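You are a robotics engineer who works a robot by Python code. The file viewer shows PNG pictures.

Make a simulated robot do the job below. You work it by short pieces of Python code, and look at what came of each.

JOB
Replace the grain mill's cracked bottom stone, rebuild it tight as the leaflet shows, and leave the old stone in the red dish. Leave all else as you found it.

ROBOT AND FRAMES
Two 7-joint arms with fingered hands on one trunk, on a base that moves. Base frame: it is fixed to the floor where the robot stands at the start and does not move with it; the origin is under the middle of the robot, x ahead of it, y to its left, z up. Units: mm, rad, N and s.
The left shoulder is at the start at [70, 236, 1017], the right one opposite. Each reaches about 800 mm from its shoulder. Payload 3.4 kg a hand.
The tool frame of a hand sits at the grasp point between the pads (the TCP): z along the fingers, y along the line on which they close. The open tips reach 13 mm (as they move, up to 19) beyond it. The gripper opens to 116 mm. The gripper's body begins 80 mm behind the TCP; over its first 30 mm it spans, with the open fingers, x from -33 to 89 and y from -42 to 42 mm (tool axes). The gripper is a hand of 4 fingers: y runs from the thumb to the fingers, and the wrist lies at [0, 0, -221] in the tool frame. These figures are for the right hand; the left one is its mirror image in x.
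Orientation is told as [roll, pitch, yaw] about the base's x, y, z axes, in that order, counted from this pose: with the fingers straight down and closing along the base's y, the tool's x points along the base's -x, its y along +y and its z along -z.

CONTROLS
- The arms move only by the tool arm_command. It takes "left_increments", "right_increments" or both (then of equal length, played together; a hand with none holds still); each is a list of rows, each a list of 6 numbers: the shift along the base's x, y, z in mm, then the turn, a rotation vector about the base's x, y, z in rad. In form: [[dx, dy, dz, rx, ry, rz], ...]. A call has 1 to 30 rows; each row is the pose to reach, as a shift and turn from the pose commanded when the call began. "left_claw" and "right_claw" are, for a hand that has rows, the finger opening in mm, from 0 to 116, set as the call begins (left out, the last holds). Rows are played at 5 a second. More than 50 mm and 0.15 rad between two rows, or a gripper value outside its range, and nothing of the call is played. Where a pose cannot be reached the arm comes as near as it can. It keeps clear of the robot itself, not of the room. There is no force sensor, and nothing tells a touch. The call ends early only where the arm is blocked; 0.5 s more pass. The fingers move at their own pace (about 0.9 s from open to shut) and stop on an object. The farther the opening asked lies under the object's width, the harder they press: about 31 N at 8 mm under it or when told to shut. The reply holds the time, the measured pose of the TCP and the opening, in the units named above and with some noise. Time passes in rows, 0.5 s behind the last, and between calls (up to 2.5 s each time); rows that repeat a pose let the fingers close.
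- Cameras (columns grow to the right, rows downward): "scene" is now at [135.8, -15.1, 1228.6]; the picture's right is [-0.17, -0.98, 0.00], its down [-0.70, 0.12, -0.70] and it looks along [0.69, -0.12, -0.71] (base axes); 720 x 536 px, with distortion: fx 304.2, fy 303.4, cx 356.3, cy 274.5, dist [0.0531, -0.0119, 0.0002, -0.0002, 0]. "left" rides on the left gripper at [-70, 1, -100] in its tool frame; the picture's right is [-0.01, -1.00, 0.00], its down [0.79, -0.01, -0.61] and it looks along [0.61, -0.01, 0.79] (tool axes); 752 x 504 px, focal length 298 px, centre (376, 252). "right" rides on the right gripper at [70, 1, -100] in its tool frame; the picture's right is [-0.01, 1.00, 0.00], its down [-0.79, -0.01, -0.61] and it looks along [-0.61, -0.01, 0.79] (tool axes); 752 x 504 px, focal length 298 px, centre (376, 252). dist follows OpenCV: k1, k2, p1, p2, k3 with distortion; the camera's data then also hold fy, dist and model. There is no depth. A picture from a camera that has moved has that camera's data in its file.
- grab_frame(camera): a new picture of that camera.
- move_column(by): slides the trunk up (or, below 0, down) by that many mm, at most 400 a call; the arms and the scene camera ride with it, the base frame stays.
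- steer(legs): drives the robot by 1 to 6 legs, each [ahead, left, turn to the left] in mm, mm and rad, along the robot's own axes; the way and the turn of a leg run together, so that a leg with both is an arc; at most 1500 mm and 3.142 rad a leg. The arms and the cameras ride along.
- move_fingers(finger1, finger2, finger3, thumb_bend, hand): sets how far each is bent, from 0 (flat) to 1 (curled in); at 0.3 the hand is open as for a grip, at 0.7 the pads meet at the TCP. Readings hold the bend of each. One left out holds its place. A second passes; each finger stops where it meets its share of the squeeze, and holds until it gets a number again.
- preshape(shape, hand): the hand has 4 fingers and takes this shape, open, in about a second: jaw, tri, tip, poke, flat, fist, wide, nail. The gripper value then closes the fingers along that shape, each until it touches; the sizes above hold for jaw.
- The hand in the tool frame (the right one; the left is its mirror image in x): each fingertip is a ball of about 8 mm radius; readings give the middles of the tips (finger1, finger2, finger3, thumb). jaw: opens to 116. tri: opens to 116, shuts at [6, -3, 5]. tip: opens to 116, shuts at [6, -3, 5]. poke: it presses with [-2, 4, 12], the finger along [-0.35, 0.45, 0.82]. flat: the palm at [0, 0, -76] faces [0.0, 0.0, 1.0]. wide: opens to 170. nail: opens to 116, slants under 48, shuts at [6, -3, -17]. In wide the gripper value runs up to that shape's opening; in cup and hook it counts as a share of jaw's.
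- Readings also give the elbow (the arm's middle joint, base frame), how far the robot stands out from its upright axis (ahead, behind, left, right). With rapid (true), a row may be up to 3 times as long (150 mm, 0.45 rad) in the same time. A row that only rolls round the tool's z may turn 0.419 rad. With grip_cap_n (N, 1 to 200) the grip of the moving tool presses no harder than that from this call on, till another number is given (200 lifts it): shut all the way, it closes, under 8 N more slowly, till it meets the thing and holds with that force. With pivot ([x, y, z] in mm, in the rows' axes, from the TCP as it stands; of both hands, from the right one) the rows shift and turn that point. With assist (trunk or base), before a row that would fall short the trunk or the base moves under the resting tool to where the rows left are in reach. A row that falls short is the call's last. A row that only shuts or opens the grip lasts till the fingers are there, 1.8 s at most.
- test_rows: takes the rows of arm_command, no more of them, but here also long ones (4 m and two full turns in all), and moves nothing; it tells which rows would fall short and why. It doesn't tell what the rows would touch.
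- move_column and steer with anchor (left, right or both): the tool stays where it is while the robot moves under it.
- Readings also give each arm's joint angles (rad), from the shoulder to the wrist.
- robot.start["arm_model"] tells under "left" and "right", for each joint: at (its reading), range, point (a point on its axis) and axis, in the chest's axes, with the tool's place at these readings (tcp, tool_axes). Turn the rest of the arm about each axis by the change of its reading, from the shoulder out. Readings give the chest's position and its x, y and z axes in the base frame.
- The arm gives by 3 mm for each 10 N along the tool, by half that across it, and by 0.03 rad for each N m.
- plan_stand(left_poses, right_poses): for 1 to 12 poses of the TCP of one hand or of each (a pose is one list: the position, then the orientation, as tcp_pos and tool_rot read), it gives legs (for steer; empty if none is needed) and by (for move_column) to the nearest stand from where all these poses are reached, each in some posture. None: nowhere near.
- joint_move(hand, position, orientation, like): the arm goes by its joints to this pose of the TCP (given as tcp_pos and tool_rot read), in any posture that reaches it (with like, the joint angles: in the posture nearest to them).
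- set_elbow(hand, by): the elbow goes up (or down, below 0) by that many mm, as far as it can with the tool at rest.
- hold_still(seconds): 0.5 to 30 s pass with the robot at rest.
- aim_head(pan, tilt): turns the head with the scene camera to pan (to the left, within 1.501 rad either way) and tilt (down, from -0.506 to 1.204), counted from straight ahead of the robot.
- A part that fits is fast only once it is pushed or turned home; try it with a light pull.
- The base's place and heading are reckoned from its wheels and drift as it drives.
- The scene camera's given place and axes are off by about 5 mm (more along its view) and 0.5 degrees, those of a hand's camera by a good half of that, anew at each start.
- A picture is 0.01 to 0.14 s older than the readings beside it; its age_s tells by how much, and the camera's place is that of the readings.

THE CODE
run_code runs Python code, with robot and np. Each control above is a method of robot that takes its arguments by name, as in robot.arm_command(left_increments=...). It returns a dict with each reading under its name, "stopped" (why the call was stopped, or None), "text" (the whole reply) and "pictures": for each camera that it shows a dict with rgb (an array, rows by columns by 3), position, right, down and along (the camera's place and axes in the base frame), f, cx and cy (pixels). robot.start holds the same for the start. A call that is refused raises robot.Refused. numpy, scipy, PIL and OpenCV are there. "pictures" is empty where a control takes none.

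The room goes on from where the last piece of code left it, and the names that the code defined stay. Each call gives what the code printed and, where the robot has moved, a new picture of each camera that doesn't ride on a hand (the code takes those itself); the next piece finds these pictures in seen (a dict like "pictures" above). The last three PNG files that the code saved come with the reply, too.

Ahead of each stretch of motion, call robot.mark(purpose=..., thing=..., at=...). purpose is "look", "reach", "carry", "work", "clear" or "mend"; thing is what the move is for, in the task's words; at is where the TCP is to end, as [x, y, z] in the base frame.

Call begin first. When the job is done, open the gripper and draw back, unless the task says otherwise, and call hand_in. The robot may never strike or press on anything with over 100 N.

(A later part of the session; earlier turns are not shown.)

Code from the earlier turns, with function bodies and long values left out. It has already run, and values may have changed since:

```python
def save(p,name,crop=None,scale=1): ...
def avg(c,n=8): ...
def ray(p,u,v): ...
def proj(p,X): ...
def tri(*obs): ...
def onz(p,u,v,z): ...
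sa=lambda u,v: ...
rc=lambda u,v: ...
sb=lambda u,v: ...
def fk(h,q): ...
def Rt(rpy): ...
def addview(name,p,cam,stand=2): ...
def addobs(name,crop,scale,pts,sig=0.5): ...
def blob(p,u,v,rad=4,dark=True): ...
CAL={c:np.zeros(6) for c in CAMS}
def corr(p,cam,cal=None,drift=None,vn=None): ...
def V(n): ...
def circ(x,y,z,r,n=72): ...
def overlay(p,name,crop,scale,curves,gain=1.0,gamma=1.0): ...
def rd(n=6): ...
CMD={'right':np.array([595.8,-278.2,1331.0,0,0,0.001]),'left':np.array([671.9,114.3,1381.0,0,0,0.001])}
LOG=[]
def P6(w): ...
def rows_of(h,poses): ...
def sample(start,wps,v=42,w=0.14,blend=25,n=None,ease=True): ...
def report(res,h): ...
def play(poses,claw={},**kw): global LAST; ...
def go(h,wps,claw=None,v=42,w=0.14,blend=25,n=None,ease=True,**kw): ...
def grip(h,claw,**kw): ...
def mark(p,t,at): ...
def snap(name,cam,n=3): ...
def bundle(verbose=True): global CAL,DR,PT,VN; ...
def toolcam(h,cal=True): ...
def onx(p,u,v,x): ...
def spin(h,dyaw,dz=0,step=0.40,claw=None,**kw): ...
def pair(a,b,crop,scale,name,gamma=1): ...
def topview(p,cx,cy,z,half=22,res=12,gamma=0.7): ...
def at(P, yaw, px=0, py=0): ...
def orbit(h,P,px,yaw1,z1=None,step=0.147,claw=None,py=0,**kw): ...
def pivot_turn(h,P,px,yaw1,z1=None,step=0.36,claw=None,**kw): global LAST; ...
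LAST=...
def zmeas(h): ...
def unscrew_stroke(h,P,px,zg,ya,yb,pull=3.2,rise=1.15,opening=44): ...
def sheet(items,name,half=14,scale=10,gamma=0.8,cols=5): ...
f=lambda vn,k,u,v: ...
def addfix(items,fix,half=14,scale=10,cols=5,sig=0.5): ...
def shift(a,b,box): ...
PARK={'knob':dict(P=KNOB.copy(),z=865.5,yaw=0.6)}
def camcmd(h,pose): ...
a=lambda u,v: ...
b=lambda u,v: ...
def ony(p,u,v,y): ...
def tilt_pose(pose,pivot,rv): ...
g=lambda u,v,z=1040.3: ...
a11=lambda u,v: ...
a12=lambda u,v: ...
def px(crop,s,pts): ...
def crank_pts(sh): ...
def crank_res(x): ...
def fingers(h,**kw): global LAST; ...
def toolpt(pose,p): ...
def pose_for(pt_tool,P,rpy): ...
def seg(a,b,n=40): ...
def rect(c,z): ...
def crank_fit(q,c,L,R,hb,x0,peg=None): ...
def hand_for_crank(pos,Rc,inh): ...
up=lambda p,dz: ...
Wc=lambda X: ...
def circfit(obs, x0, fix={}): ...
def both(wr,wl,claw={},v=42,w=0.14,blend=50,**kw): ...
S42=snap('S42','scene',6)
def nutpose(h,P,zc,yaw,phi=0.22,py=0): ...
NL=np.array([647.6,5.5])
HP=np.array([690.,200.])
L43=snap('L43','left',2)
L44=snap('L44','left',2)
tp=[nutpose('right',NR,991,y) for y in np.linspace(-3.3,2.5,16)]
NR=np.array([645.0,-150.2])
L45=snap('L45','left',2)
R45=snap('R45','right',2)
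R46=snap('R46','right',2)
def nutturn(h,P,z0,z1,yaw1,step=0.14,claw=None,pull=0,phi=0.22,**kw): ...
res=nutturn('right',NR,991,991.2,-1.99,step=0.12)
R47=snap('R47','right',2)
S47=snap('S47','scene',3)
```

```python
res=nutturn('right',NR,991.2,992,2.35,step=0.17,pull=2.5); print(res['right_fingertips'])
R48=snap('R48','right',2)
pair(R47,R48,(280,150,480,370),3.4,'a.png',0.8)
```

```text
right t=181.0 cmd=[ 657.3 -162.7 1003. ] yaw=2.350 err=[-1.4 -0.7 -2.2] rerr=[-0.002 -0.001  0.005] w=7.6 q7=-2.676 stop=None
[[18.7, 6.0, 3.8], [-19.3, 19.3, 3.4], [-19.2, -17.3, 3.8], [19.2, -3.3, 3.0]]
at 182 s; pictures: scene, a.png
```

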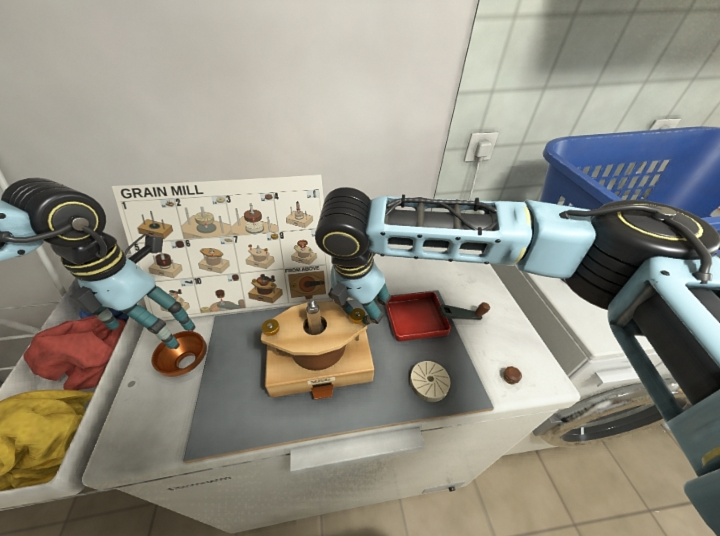

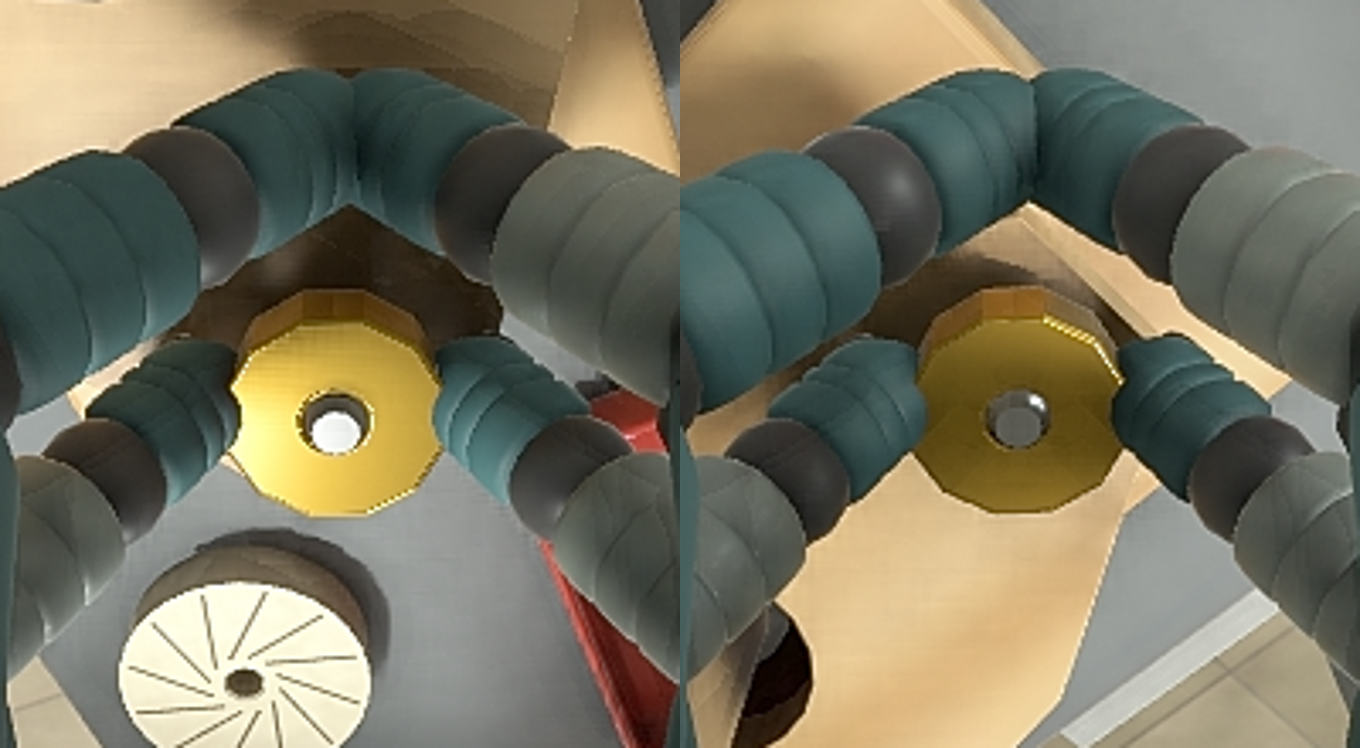

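```python
def rewind(h,P,z0,z1,yaw1,lift=15,opening=42,step=0.36,phi=0.22):
    y0=CMD[h][5]
    play({h:[nutpose(h,P,z0,y0,phi)]*2},{h:opening})
    n=int(np.ceil(abs(yaw1-y0)/step))+1
    t=np.linspace(0,1,n+1)[1:]; wt=np.ones(n); wt[0]=wt[-1]=0.5; s=np.cumsum(wt)/wt.sum()
    ps=[nutpose(h,P,z0+(z1-z0)*si+lift*min(1,si*5,(1-si)*5),y0+(yaw1-y0)*si,phi) for si in s]
    return play({h:ps},rapid=True)
def nut_stroke_off(h,P,zprev,zg,ya,yb,rise=1.0,pull=2.3):
    rewind(h,P,zprev,zg,ya)
    res=grip(h,0); t0=res[h+'_fingertips'][1:3]
    p0=avg(h,1)
    res=nutturn(h,P,zg,zg+rise,yb,step=abs(yb-ya)/30+1e-4,pull=pull)
    p1=avg(h,2); print('   tips',t0,res[h+'_fingertips'][1:3],'slip px',shift(p0,p1,(350,232,410,262)))
    return zmeas(h)-CMD[h][2],p0,p1
mark('work','right nut',nutpose('right',NR,995,2.55))
e,p0,p1=nut_stroke_off('right',NR,992.3,991,-3.3,2.55)
pair(p0,p1,(280,150,480,370),3.4,'a.png',0.8)
```

```text
right t=182.9 cmd=[ 657.3 -162.7 1000.8] yaw=2.350 err=[-0.8  0.2 -0.3] rerr=[-0.001 -0.     0.005] w=42.4 q7=-2.681 stop=None
right t=186.9 cmd=[ 662.3 -153.   999.5] yaw=-3.300 err=[ 0.5 -0.7  1.3] rerr=[ 0.001 -0.002 -0.001] w=42.9 q7=2.978 stop=None
right t=192.0 cmd=[ 662.3 -153.   999.5] yaw=-3.300 err=[ 0.5 -1.   0.8] rerr=[ 0.001 -0.002  0.001] w=7.3 q7=2.976 stop=None
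right t=198.9 cmd=[ 659.6 -160.  1002.8] yaw=2.550 err=[-0.1 -0.8 -0.7] rerr=[-0.001 -0.001 -0.001] w=7.3 q7=-2.852 stop=None
   tips [[-19.0, 17.9, 4.3], [-19.4, -17.7, 4.0]] [[-19.0, 17.9, 4.3], [-19.4, -17.7, 4.0]] slip px None
at 200 s; pictures: scene, a.png
```

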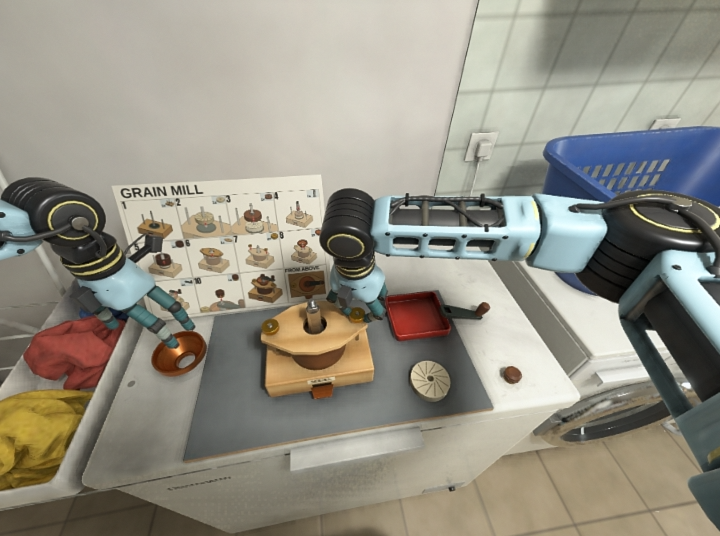

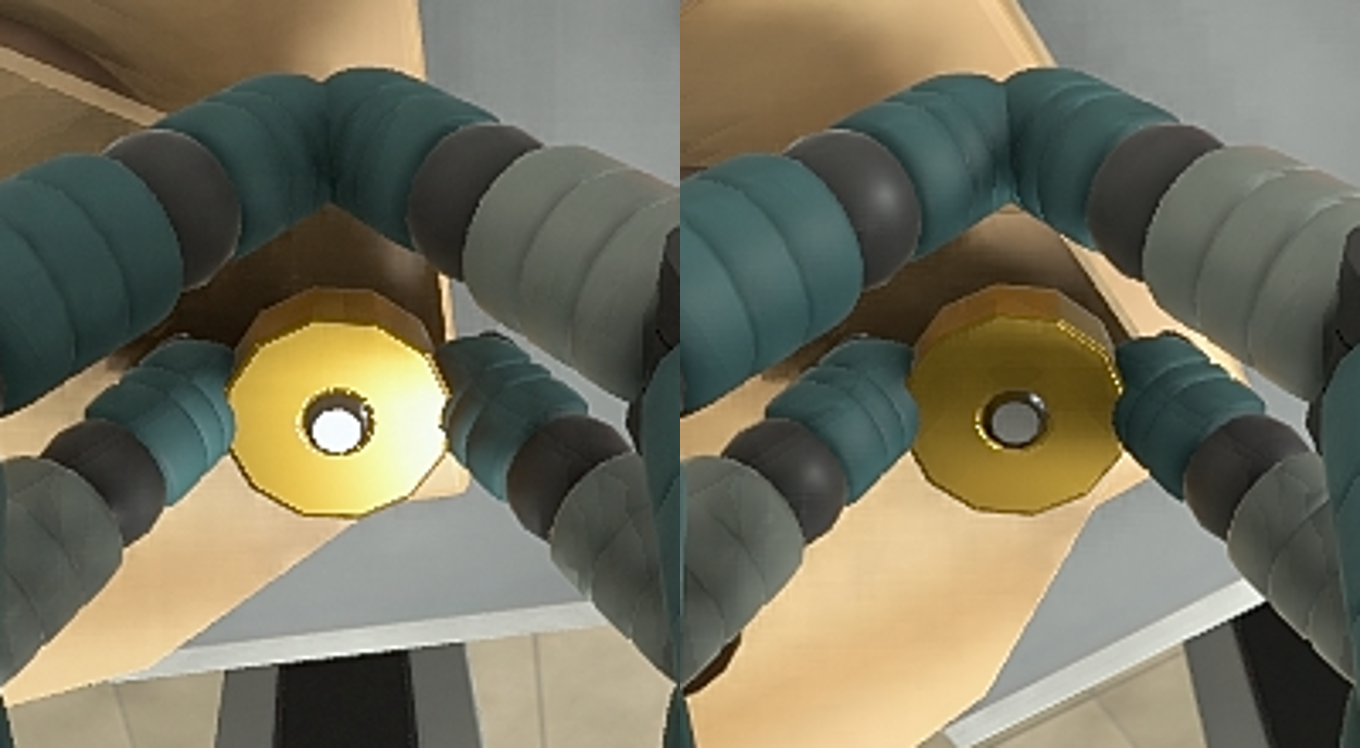

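```python
e,p0,p1=nut_stroke_off('right',NR,992.8,991,-3.3,2.55,pull=2.6)
pair(p0,p1,(320,200,440,320),5.6,'a.png',0.8)
```

```text
right t=202.5 cmd=[ 659.6 -160.  1001.3] yaw=2.550 err=[ 0.2 -0.6  0.3] rerr=[-0.001 -0.001 -0.001] w=41.0 q7=-2.855 stop=None
right t=206.6 cmd=[ 662.3 -153.   999.5] yaw=-3.300 err=[-0.8 -0.4  0.3] rerr=[ 0.002  0.003 -0.005] w=41.4 q7=2.985 stop=None
right t=211.8 cmd=[ 662.3 -153.   999.5] yaw=-3.300 err=[ 1.6 -1.2  0.2] rerr=[ 0.001 -0.001 -0.003] w=7.3 q7=2.983 stop=None
right t=219.0 cmd=[ 659.6 -160.  1003.1] yaw=2.550 err=[ 1.9 -3.6 -1.3] rerr=[-0.004 -0.001 -0.004] w=6.6 q7=-2.85 stop=None
   tips [[-18.9, 18.9, 4.7], [-19.0, -18.4, 3.0]] [[-19.7, 18.2, 4.2], [-19.2, -17.1, 3.4]] slip px (array([-12.39,  -4.64], dtype=float32), 0.507)
at 220 s; pictures: scene, a.png
```

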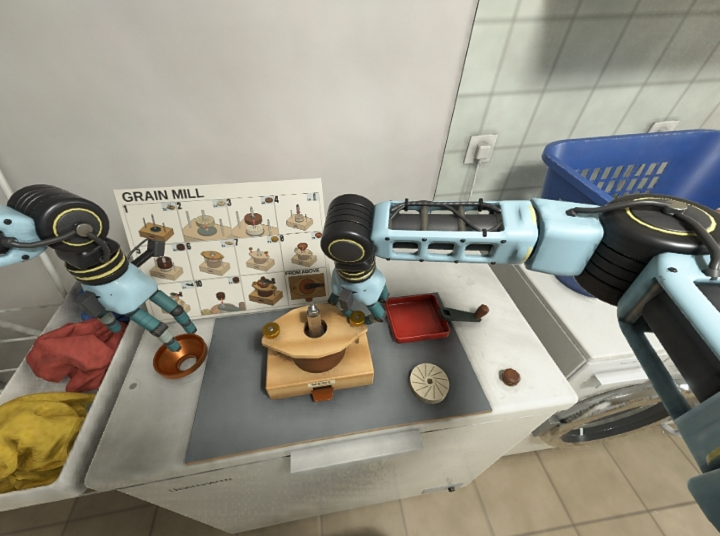

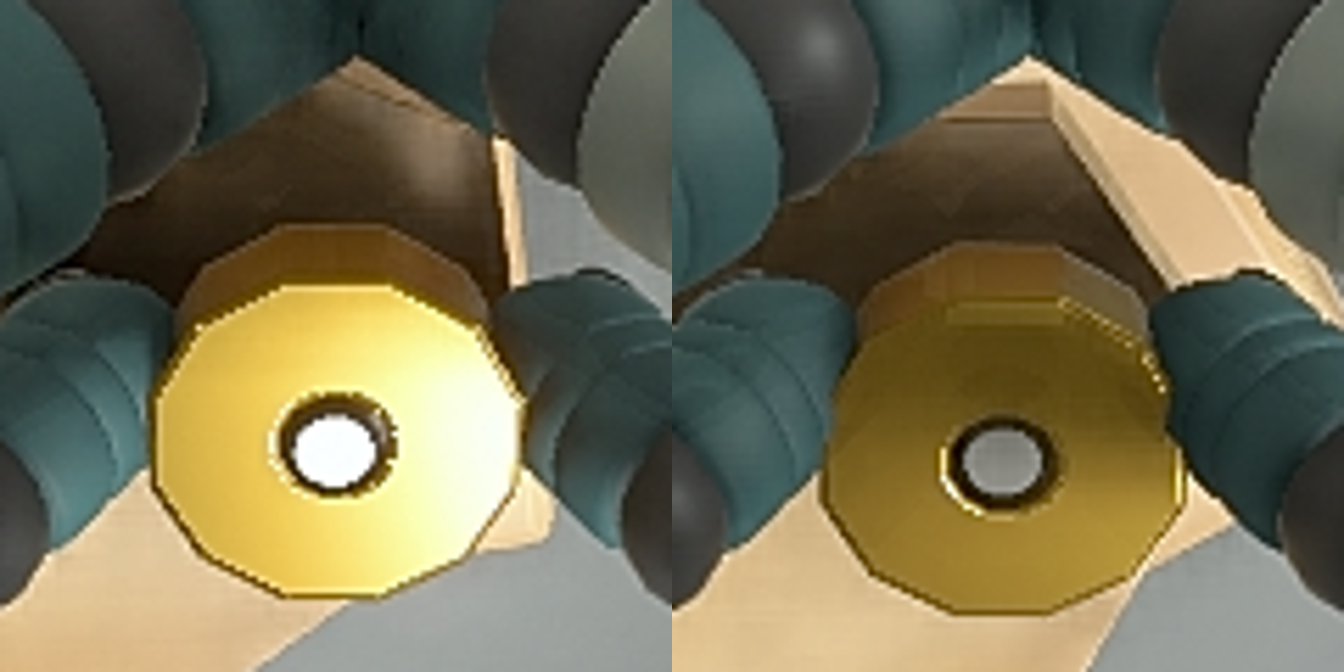

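```python
print(LAST['text'])
S49=snap('S49','scene',6); print(S47['position'],S47['along'],S49['position'],S49['along'])
for nm,box in dict(mill=(262,365,375,402),stone=(402,355,457,407),leaf=(200,185,300,280),matFL=(180,420,230,470)).items(): print(nm,shift(S47,S49,box))
pair(S47,S49,(245,260,405,410),4,'b.png'); save(p1,'a.png',None,1.6)
print([(l[1]['chest position'],l[1]['chest axes'][0][1:]) for l in LOG[-9:]])
```

```text
clock: 219.0
left_tcp_pos: [674.5, 198.0, 1009.6]
left_tool_rot: [-0.002, -0.004, -0.5]
left_gripper_width: 103.6
left_shape: jaw
left_bend: [0.34, 0.34, 0.34, 0.34]
left_fingertips: [[-18.7, 59.6, 4.5], [18.9, 60.4, 4.8], [19.3, -60.4, 4.2], [-17.7, -60.1, 5.9]]
left_joint angles: [1.955, 0.894, -2.129, 1.656, -1.349, 1.299, -1.405]
left_elbow: [421.8, 359.5, 1307.2]
right_tcp_pos: [661.5, -163.6, 1001.8]
right_tool_rot: [0.003, 0.223, 2.547]
right_gripper_width: 6.6
right_shape: jaw
right_bend: [0.71, 0.63, 0.63, 0.73]
right_fingertips: [[18.8, 6.1, 4.4], [-19.7, 18.2, 4.2], [-19.2, -17.1, 3.4], [17.6, -4.4, 3.3]]
right_joint angles: [1.566, 0.485, -1.658, 1.737, 1.332, -1.548, -2.85]
right_elbow: [493.1, -414.3, 1248.6]
right joints allow a turn about the tool's z of: [6.109, -0.175]
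trunk travel left (down, up): [-757.0, 183.0]
robot x, y, heading: [172.8, -76.2, 0.0]
stands out: [596.0, 263.0, 509.0, 400.0]
chest position: [174.6, -74.8, 1249.9]
chest axes: [[1.0, 0.0011, -0.0047], [-0.0011, 1.0, 0.0005], [0.0047, -0.0005, 1.0]]
head pan, tilt: [-0.176, 0.787]
[ 305.2  -88.1 1455.3] [ 0.6932 -0.1234 -0.7101] [ 307.8  -90.1 1462.1] [ 0.6918 -0.1224 -0.7116]
mill (array([0.21, 2.47], dtype=float32), 0.971)
stone (array([-1.18,  2.35], dtype=float32), 0.951)
leaf (array([-0.18,  2.55], dtype=float32), 0.945)
matFL (array([0.56, 2.2 ], dtype=float32), 0.97)
[([173.4, -75.1, 1242.4], [0.001, -0.0035]), ([173.2, -74.7, 1242.4], [0.0011, -0.0033]), ([173.9, -73.5, 1246.8], [0.001, -0.003]), ([174.0, -73.6, 1246.8], [0.001, -0.0031]), ([173.2, -75.4, 1241.6], [0.001, -0.0034]), ([173.0, -73.5, 1241.5], [0.0011, -0.0032]), ([172.1, -74.0, 1250.8], [0.001, -0.0029]), ([173.6, -74.3, 1251.0], [0.001, -0.0041]), ([174.6, -74.8, 1249.9], [0.0011, -0.0047])]
at 223 s; pictures: b.png, a.png
```

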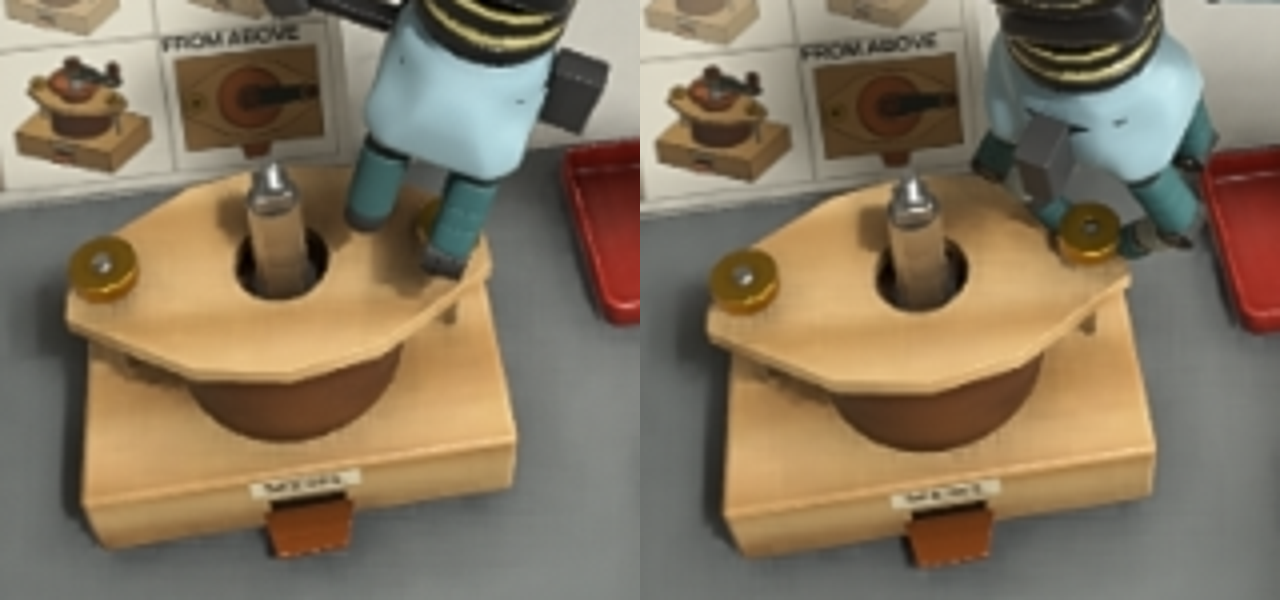

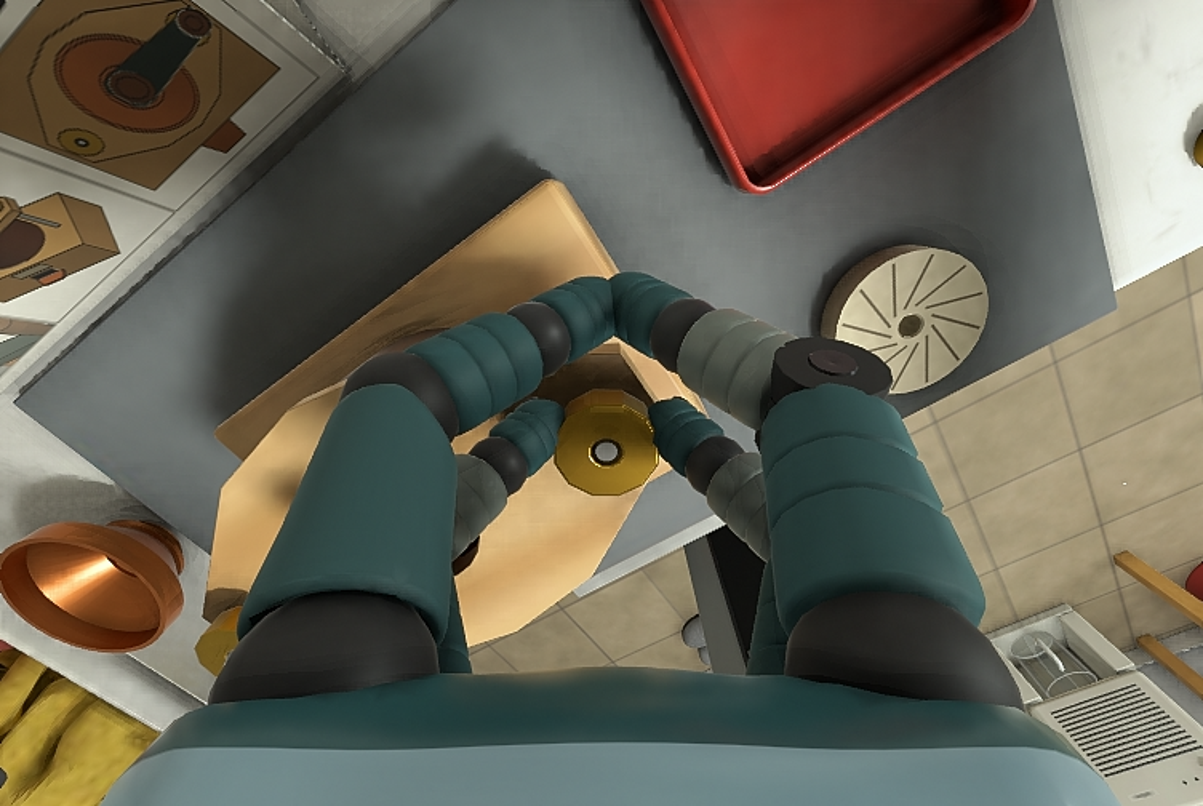

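```python
for X in ([577,-72,890],[556,-280,877]): print('pred',proj(corr(S49,'scene'),X)-proj(corr(S47,'scene'),X))
addview('R49',p1,'right')
q=corr(p1,'right'); print(p1['position'],camcmd('right',CMD['right'])['position'],q['position'])
for nm,qq in (('read',q),('cmd',camcmd('right',CMD['right']))):
    print(nm,'stud',onz(qq,320+(1003-672)/5.6-.5,200+462/5.6-.5,997.8),'hole',onz(qq,910/1.6-.5,325/1.6-.5,876.7),'matFR',onz(qq,1116/1.6-.5,307/1.6-.5,858.3),'matBL',onz(qq,15/1.6-.5,402/1.6-.5,858.3))
print(PT['studR'],PT['hole'],PT['matFR'],PT['matBL'])
```

```text
pred [[-0.3335  2.3744]]
pred [[-0.8673  2.234 ]]
[ 701.3 -187.5 1116. ] [ 697.5417 -185.7675 1113.8708] [ 701.235  -186.5345 1113.8595]
read stud [ 644.4 -149.4  997.8] hole [ 558.  -280.   876.7] matFR [ 492.6 -382.9  858.3] matBL [801.3 159.  858.3]
cmd stud [ 640.5 -147.7  997.8] hole [ 554.8 -277.2  876.7] matFR [ 490.2 -379.1  858.3] matBL [798.5 165.5 858.3]
[ 644.9624 -150.1955  997.7837] [ 556.4033 -280.318   876.0949] [ 492.4675 -381.9068  857.5633] [799.5807 161.2167 855.8999]
at 223 s; pictures: none, as the robot has not moved
```

```python
mark('work','right nut',nutpose('right',NR,998,1.4))
rewind('right',NR,993.8,994,-1.5)
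R50=snap('R50','right',2)
res=grip('right',0); print(res['right_fingertips'])
p0=avg('right',2)
res=nutturn('right',NR,994,994.4,1.4,step=0.145,pull=2.6); print(res['right_fingertips'])
p1=avg('right',2)
pair(p0,p1,(320,200,440,320),5.6,'a.png',0.8)
```

```text
right t=224.5 cmd=[ 659.6 -160.  1002.3] yaw=2.550 err=[ 1.   0.3 -0.1] rerr=[-0.004 -0.     0.   ] w=41.8 q7=-2.854 stop=None
right t=227.6 cmd=[ 643.8 -132.7 1002.5] yaw=-1.500 err=[-0.1 -2.   0.7] rerr=[-0.005 -0.    -0.003] w=41.8 q7=1.025 stop=None
right t=232.8 cmd=[ 643.8 -132.7 1002.5] yaw=-1.500 err=[-0.5 -1.9  0.3] rerr=[-0.003 -0.    -0.002] w=7.7 q7=1.023 stop=None
[[18.9, 5.8, 4.3], [-19.1, 17.9, 4.1], [-19.0, -20.4, 4.2], [19.1, -3.5, 2.3]]
right t=238.1 cmd=[ 642.  -167.5 1005.5] yaw=1.400 err=[-1.   0.1 -0. ] rerr=[-0.005  0.007  0.008] w=7.6 q7=-1.812 stop=None
[[18.9, 5.8, 4.3], [-19.1, 17.9, 4.1], [-18.9, -19.7, 3.9], [19.1, -3.5, 2.3]]
at 239 s; pictures: scene, a.png
```

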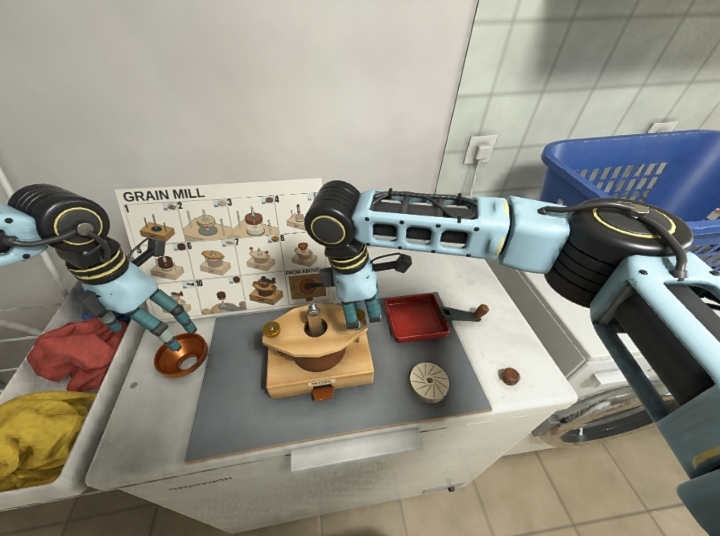

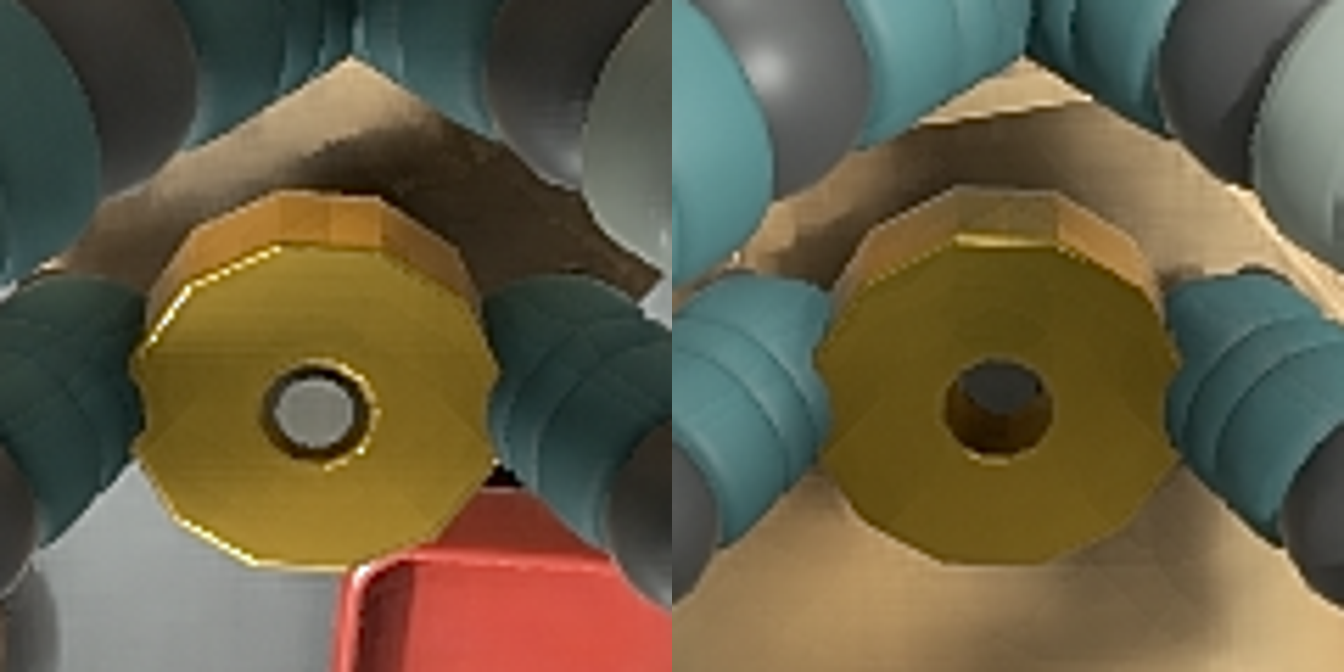

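```python
NRP=np.array([615.,-452.])
mark('carry','right nut',nutpose('right',NRP,858,0.2))
play({'right':[nutpose('right',NR,z,1.4) for z in (1001,1008,1018)]})
R51=snap('R51','right',2)
res=both([nutpose('right',NR,1035,1.35),nutpose('right',(625,-330),1010,0.7),nutpose('right',NRP,930,0.25),nutpose('right',NRP,866,0.2)],[nutpose('left',(660,100),1055,-1.3,0.12),nutpose('left',NL,1030,-2.0)],{'left':44},blend=40)
R52=snap('R52','right',2); L52=snap('L52','left',3)
pair(R51,R52,(280,150,480,370),3.4,'a.png',0.8); save(L52,'b.png',(250,110,510,390),4)
tp=[nutpose('left',NL,991,y) for y in np.linspace(-2.0,3.9,16)]
print(robot.test_rows(left_increments=rows_of('left',tp))['text'],LAST['left_elbow'],LAST['left_joint angles'])
```

```text
right t=240.2 cmd=[ 642.  -167.5 1026.5] yaw=1.400 err=[-0.4 -0.8  0.3] rerr=[-0.003  0.002  0.003] w=7.6 q7=-1.805 stop=None
right t=244.9 cmd=[ 597.8 -455.5  874.5] yaw=0.200 err=[ 0.6 -0.5  0.8] rerr=[ 0.002  0.001 -0.   ] w=7.6 q7=-1.326 stop=None
left t=244.9 cmd=[ 640.3  -10.5 1038.5] yaw=-2.000 err=[-0.3  0.5  0.6] rerr=[ 0.002 -0.001 -0.001] w=43.6 q7=-2.566 stop=None
every row is in reach
left fingertips at the last pose, as now bent (base frame): [[641.0, -42.0, 999.0], [668.0, -17.0, 991.0], [627.0, 27.0, 991.0], [600.0, 2.0, 999.0]] [480.8, 279.0, 1300.3] [1.805, 0.546, -1.847, 1.637, -1.194, 1.283, -2.566]
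at 247 s; pictures: scene, a.png, b.png
```

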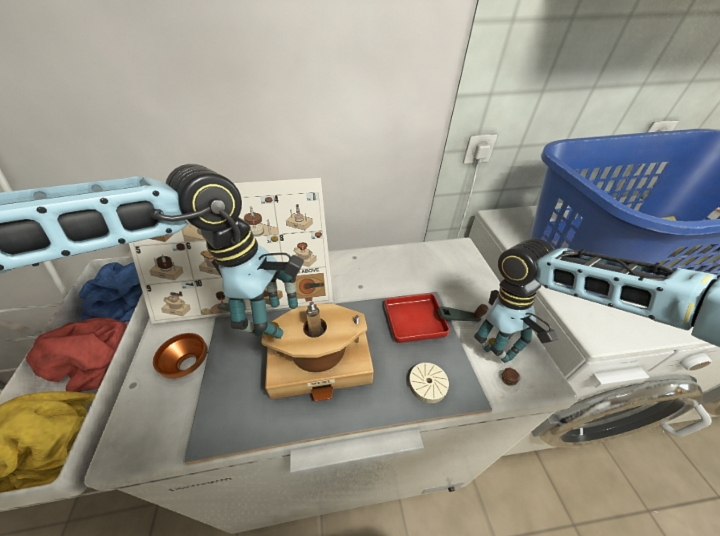

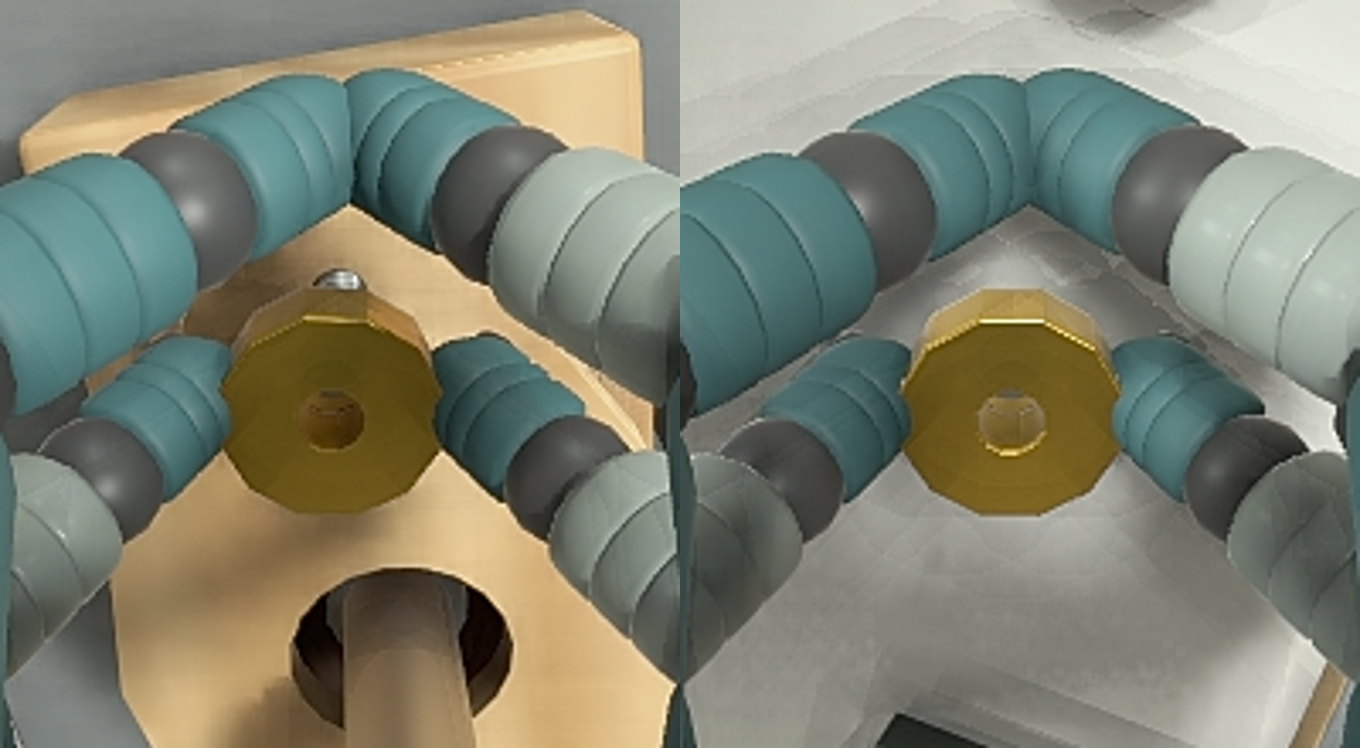

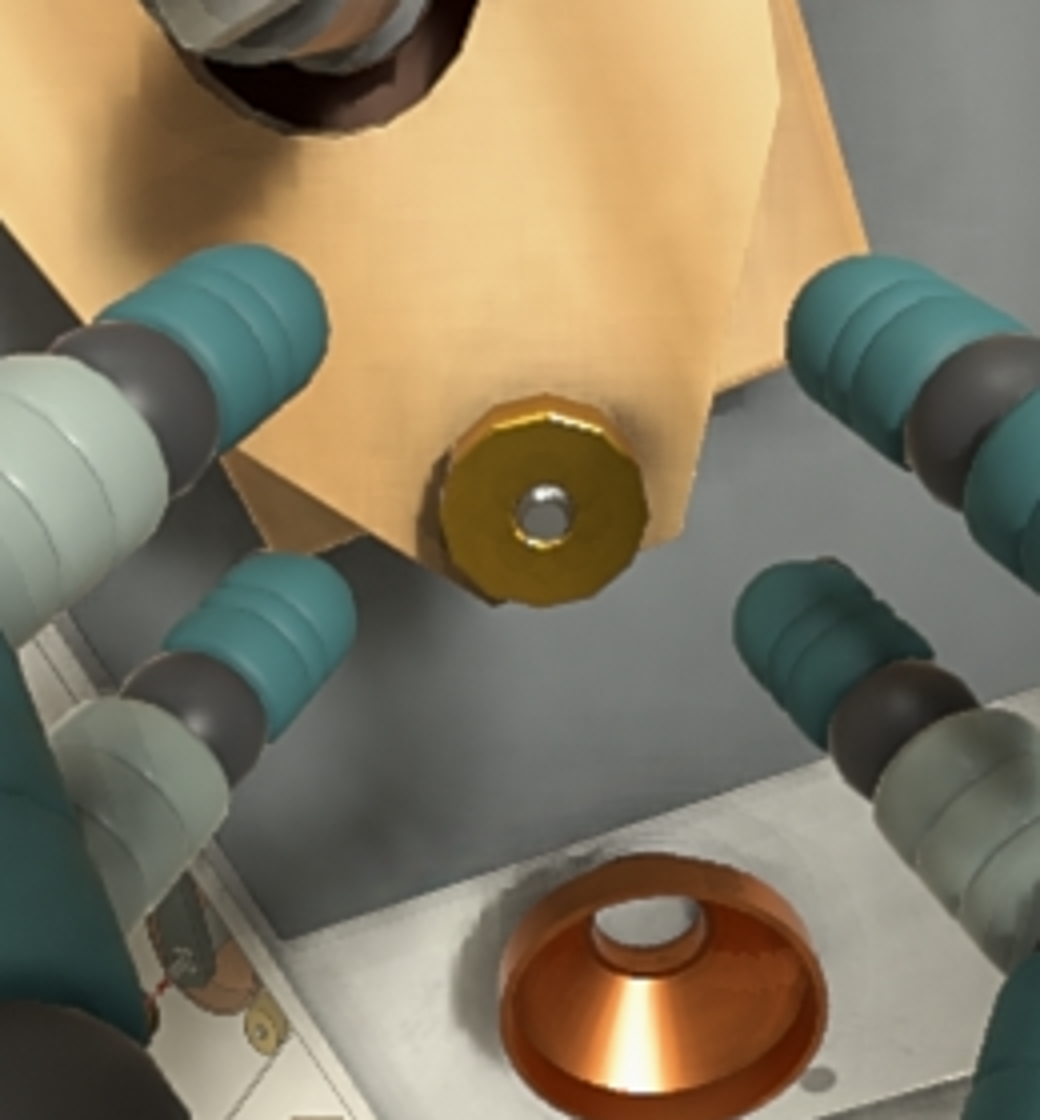

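```python
res=play({'right':[nutpose('right',NRP,z,0.2) for z in (861.5,858.5,856.5,855.5)]}); print(res['right_fingertips'])
R53=snap('R53','right',2); print(shift(R52,R53,(350,240,405,300)))
addobs('L52',(250,110),4,dict(studL=(545,516),cv9=(684,538),dot3=(819,1079),matBL=(283,941)))
addobs('R49',(0,0),1.6,dict(hole=(910,325),matFR=(1116,307),matBL=(15,402)),0.8)
addobs('R49',(320,200),5.6,dict(studR=(1003-672,462)))
bundle(False); print({k:PT[k].round(1) for k in ('studR','studL','cv9','dot3','matBL','spin')},VN['L52'],CAL)
print('nut top',circfit([(V('L52'),px((250,110),4,[(441,500),(456,455),(490,420),(548,411),(600,427),(638,465),(649,520),(632,565),(597,598),(540,607),(488,592),(452,553)]))],[647,5,996,14.5],{'z':995.7}))
TL=toolcam('left'); print(proj(TL,[[-19,0,5],[19,0,5]]),250+(329+786)/8-.5,250+(356+733)/8-.5)
pair(R52,R53,(280,150,480,370),3.4,'a.png',0.8)
```

```text
right t=250.2 cmd=[ 597.8 -455.5  864. ] yaw=0.200 err=[1.2 0.6 3.6] rerr=[ 0.001 -0.003 -0.002] w=7.6 q7=-1.328 stop=None
[[18.9, 5.8, 4.3], [-19.1, 17.9, 4.1], [-18.9, -19.7, 3.9], [19.1, -3.5, 2.3]]
(array([0.19, 0.15], dtype=float32), 0.955)
{'studR': array([ 644.8, -149.9,  998.7]), 'studL': array([647.3,   5.6, 998.6]), 'cv9': array([631.2,  23.7, 981.7]), 'dot3': array([663.9, 296.3, 850.7]), 'matBL': array([798.7, 158.1, 860.1]), 'spin': array([ 646.4,  -71.6, 1053.9])} [ 0.827   0.1018  0.0381  0.0004 -0.0005 -0.    ] {'scene': array([-4.5071,  0.89  , 11.6572, -0.0055,  0.0068, -0.0034]), 'left': array([-4.9666,  0.9745, -1.5788, -0.0003, -0.0018, -0.0011]), 'right': array([-0.7604,  0.0129,  1.8343, -0.0024,  0.0008,  0.0029])}
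nut top (array([647.38,   5.9 , 995.7 ,  15.05]), np.float64(1.24))
[[390.6964 189.9633]
 [387.4825 265.0078]] 388.875 385.625
at 251 s; pictures: scene, a.png
```

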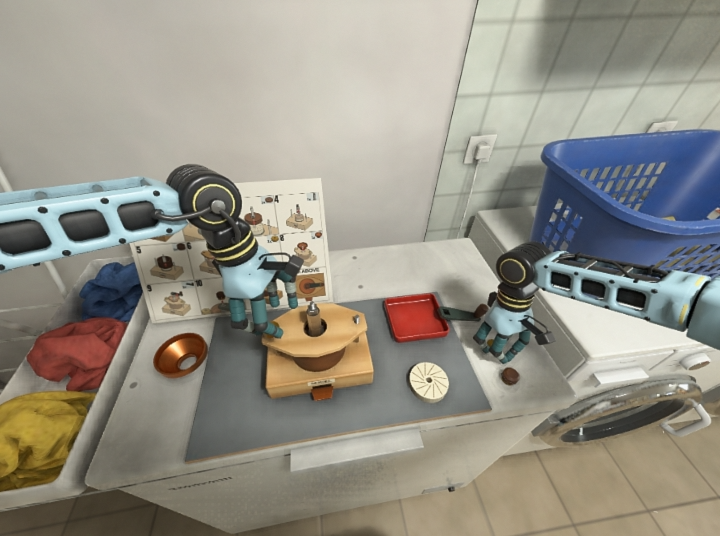

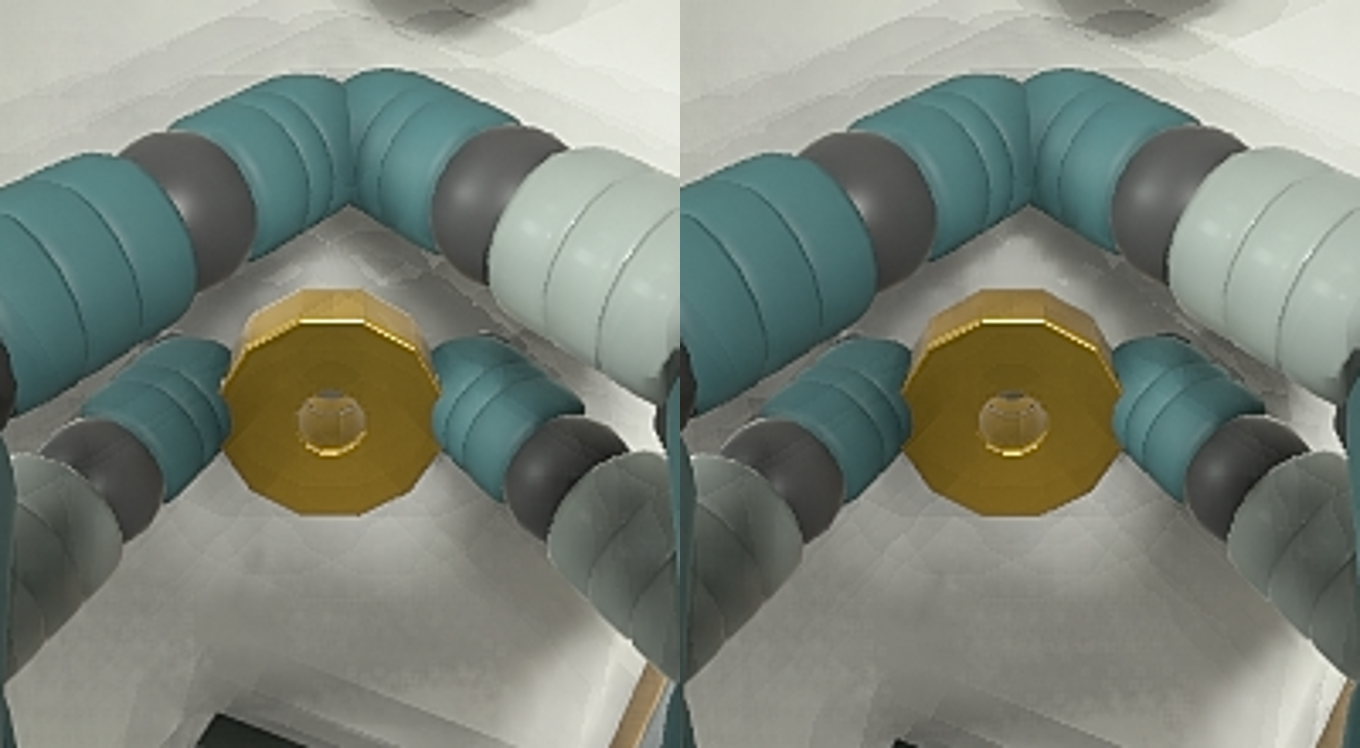

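```python
PARK['nutR']=dict(P=NRP.copy(),z=858,yaw=0.2)
NL=np.array([647.2,5.7])
mark('clear','right nut',nutpose('right',NRP,940,0.2))
play({'right':[nutpose('right',NRP,858,0.2)]}); play({'right':[CMD['right'].copy()]*2},{'right':46})
R54=snap('R54','right',2)
mark('reach','left nut',nutpose('left',NL,991,-2.15))
res=both([nutpose('right',NRP,890,0.2),nutpose('right',(600,-430),960,0.1,0.1)],[nutpose('left',NL,1008,-2.1),nutpose('left',NL,991,-2.15)],v=25,blend=20)
L55=snap('L55','left',2)
res=grip('left',0); print(res['left_fingertips'])
L56=snap('L56','left',2)
pair(L55,L56,(286,150,486,370),3.4,'a.png',0.8); pair(R53,R54,(280,150,480,370),3.4,'b.png',0.8)
```

```text
right t=251.8 cmd=[ 597.8 -455.5  866.5] yaw=0.200 err=[1.6 0.8 1.1] rerr=[ 0.001 -0.003 -0.003] w=7.6 q7=-1.326 stop=None
right t=253.6 cmd=[ 597.8 -455.5  866.5] yaw=0.200 err=[1.1 0.4 1.5] rerr=[ 0.003 -0.003 -0.002] w=49.3 q7=-1.326 stop=None
right t=255.5 cmd=[ 581.6 -431.8  966.4] yaw=0.100 err=[-0.   0.   0.5] rerr=[-0.001 -0.003 -0.001] w=46.0 q7=-1.094 stop=None
left t=255.5 cmd=[637.6  -9.  999.5] yaw=-2.150 err=[ 0.1  0.6 -0.2] rerr=[0.004 0.004 0.001] w=43.6 q7=-2.73 stop=None
left t=258.3 cmd=[637.6  -9.  999.5] yaw=-2.150 err=[-0.3  0.5 -0.7] rerr=[0.004 0.004 0.001] w=4.5 q7=-2.728 stop=None
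[[-18.9, 8.6, 3.5], [18.6, 19.2, 4.7], [18.6, -18.7, 3.3], [-18.9, -1.1, 3.1]]
at 258 s; pictures: scene, a.png, b.png
```

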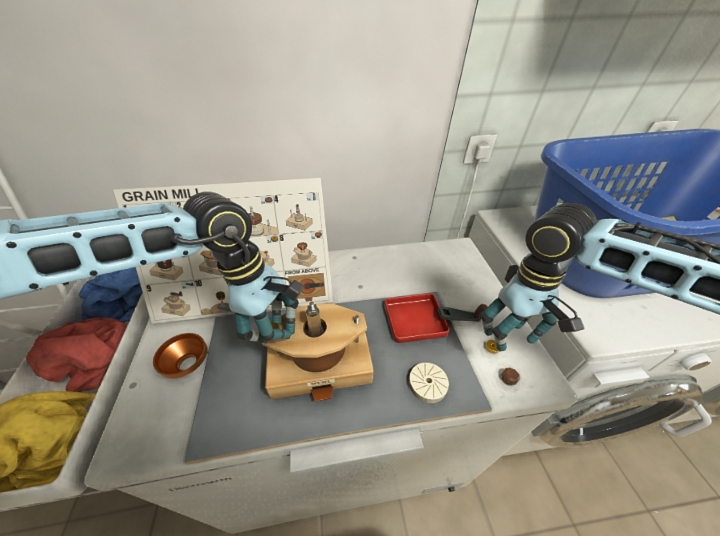

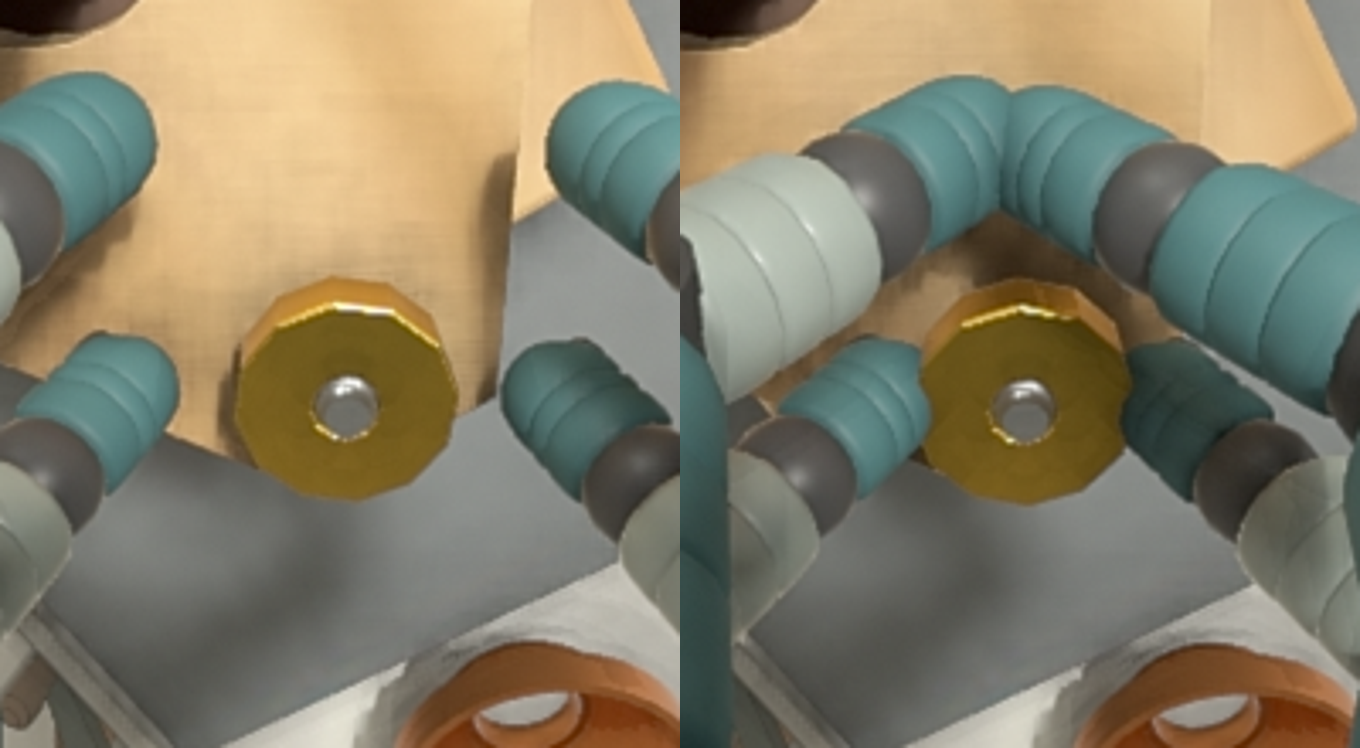

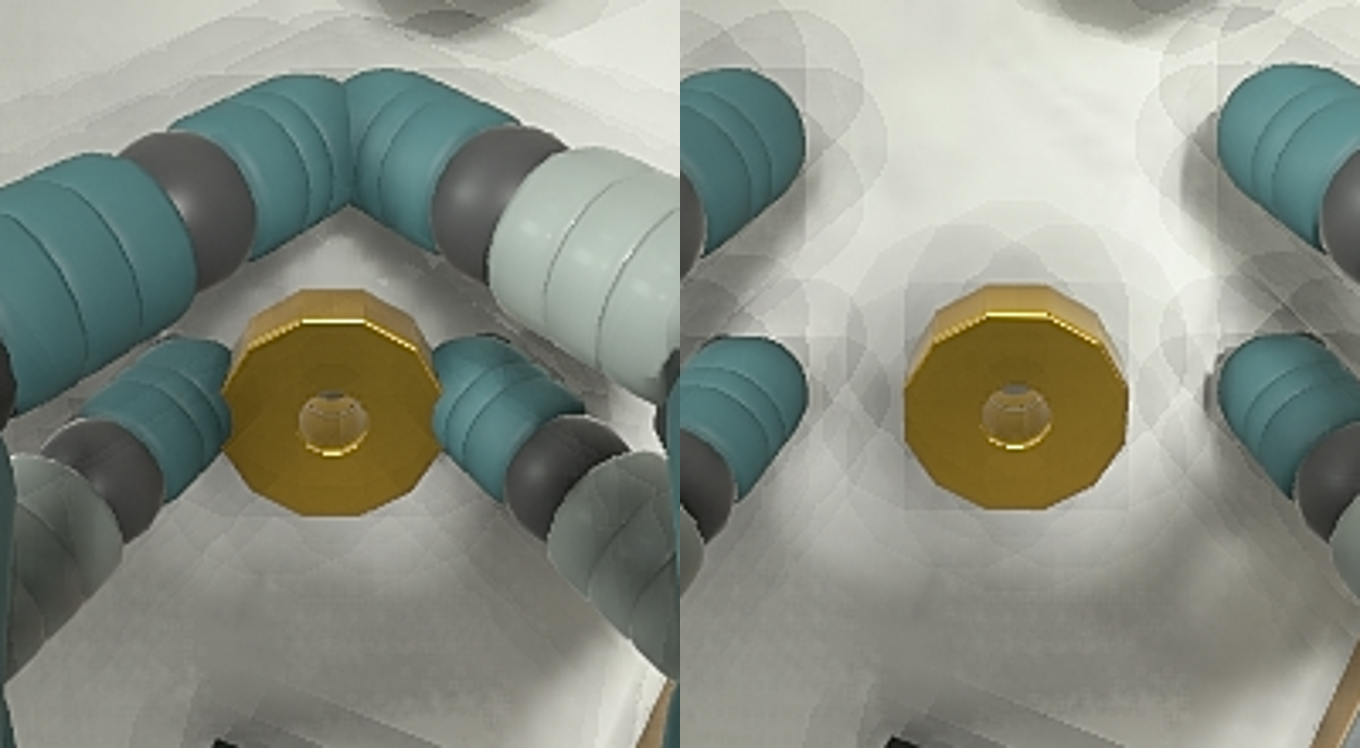

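```python
def intool(h,u,v,zrel,phi=0.22):
    # point seen at (u,v), lying zrel above the pinch point, in a yaw-0 frame centred on the pinch
    q=camcmd(h,nutpose(h,(0,0),0,0,phi)); return onz(q,u,v,zrel)
print('left',intool('left',286+347/3.4-.5,150+404/3.4-.5,5),intool('left',286+344/3.4-.5,150+408/3.4-.5,5.5))
print('right',intool('right',280+340/3.4-.5,150+415/3.4-.5,5),intool('right',280+340/3.4-.5,150+419/3.4-.5,5))
for h,T,pts in (('left',toolcam('left'),[(286,179,385),(286,502,388)]),('right',toolcam('right'),[(280,170,385),(280,500,380)])):
    print(h,[onx(T,c+u/3.4-.5,150+v/3.4-.5,19 if h=='left' else -19) for c,u,v in pts])
print(onz(corr(L55,'left'),286+347/3.4-.5,150+404/3.4-.5,996),onz(camcmd('left',CMD['left']),286+347/3.4-.5,150+404/3.4-.5,996))
```

```text
left [1.3 0.2 5. ] [0.9 0.6 5.5]
right [-0.7  0.9  5. ] [-0.1  0.9  5. ]
left [array([19. , 23.1,  6.3]), array([ 19. , -21.5,   6.3])]
right [array([-19. , -22.2,   8.4]), array([-19. ,  22.8,   8.7])]
[646.7   4.4 996. ] [646.7   4.5 996. ]
at 258 s; pictures: none, as the robot has not moved
```

```python
NL=np.array([647.0,5.2])
mark('work','left nut',nutpose('left',NL,993,3.75))
res=nutturn('left',NL,991,992,3.75,step=0.14); print(res['left_fingertips'])
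L57=snap('L57','left',2)
pair(L56,L57,(326,200,446,320),5.6,'a.png',0.8)
print(intool('left',*(np.array([0,0])+[386,270]),5))
```

```text
left t=264.9 cmd=[ 640.2   21.4 1000.2] yaw=1.966 err=[-0.4 -1.   0.8] rerr=[ 0.006  0.001 -0.001] w=4.5 q7=1.461 stop=None
left t=268.0 cmd=[ 632.6   -4.8 1000.5] yaw=3.750 err=[-0.7 -0.7  0.4] rerr=[ 0.005  0.003 -0.004] w=4.5 q7=2.974 stop=None
[[-18.9, 8.6, 3.5], [19.2, 17.9, 3.3], [18.6, -18.7, 3.3], [-18.9, -1.1, 3.1]]
[0.4 0.9 5. ]
at 268 s; pictures: scene, a.png
```

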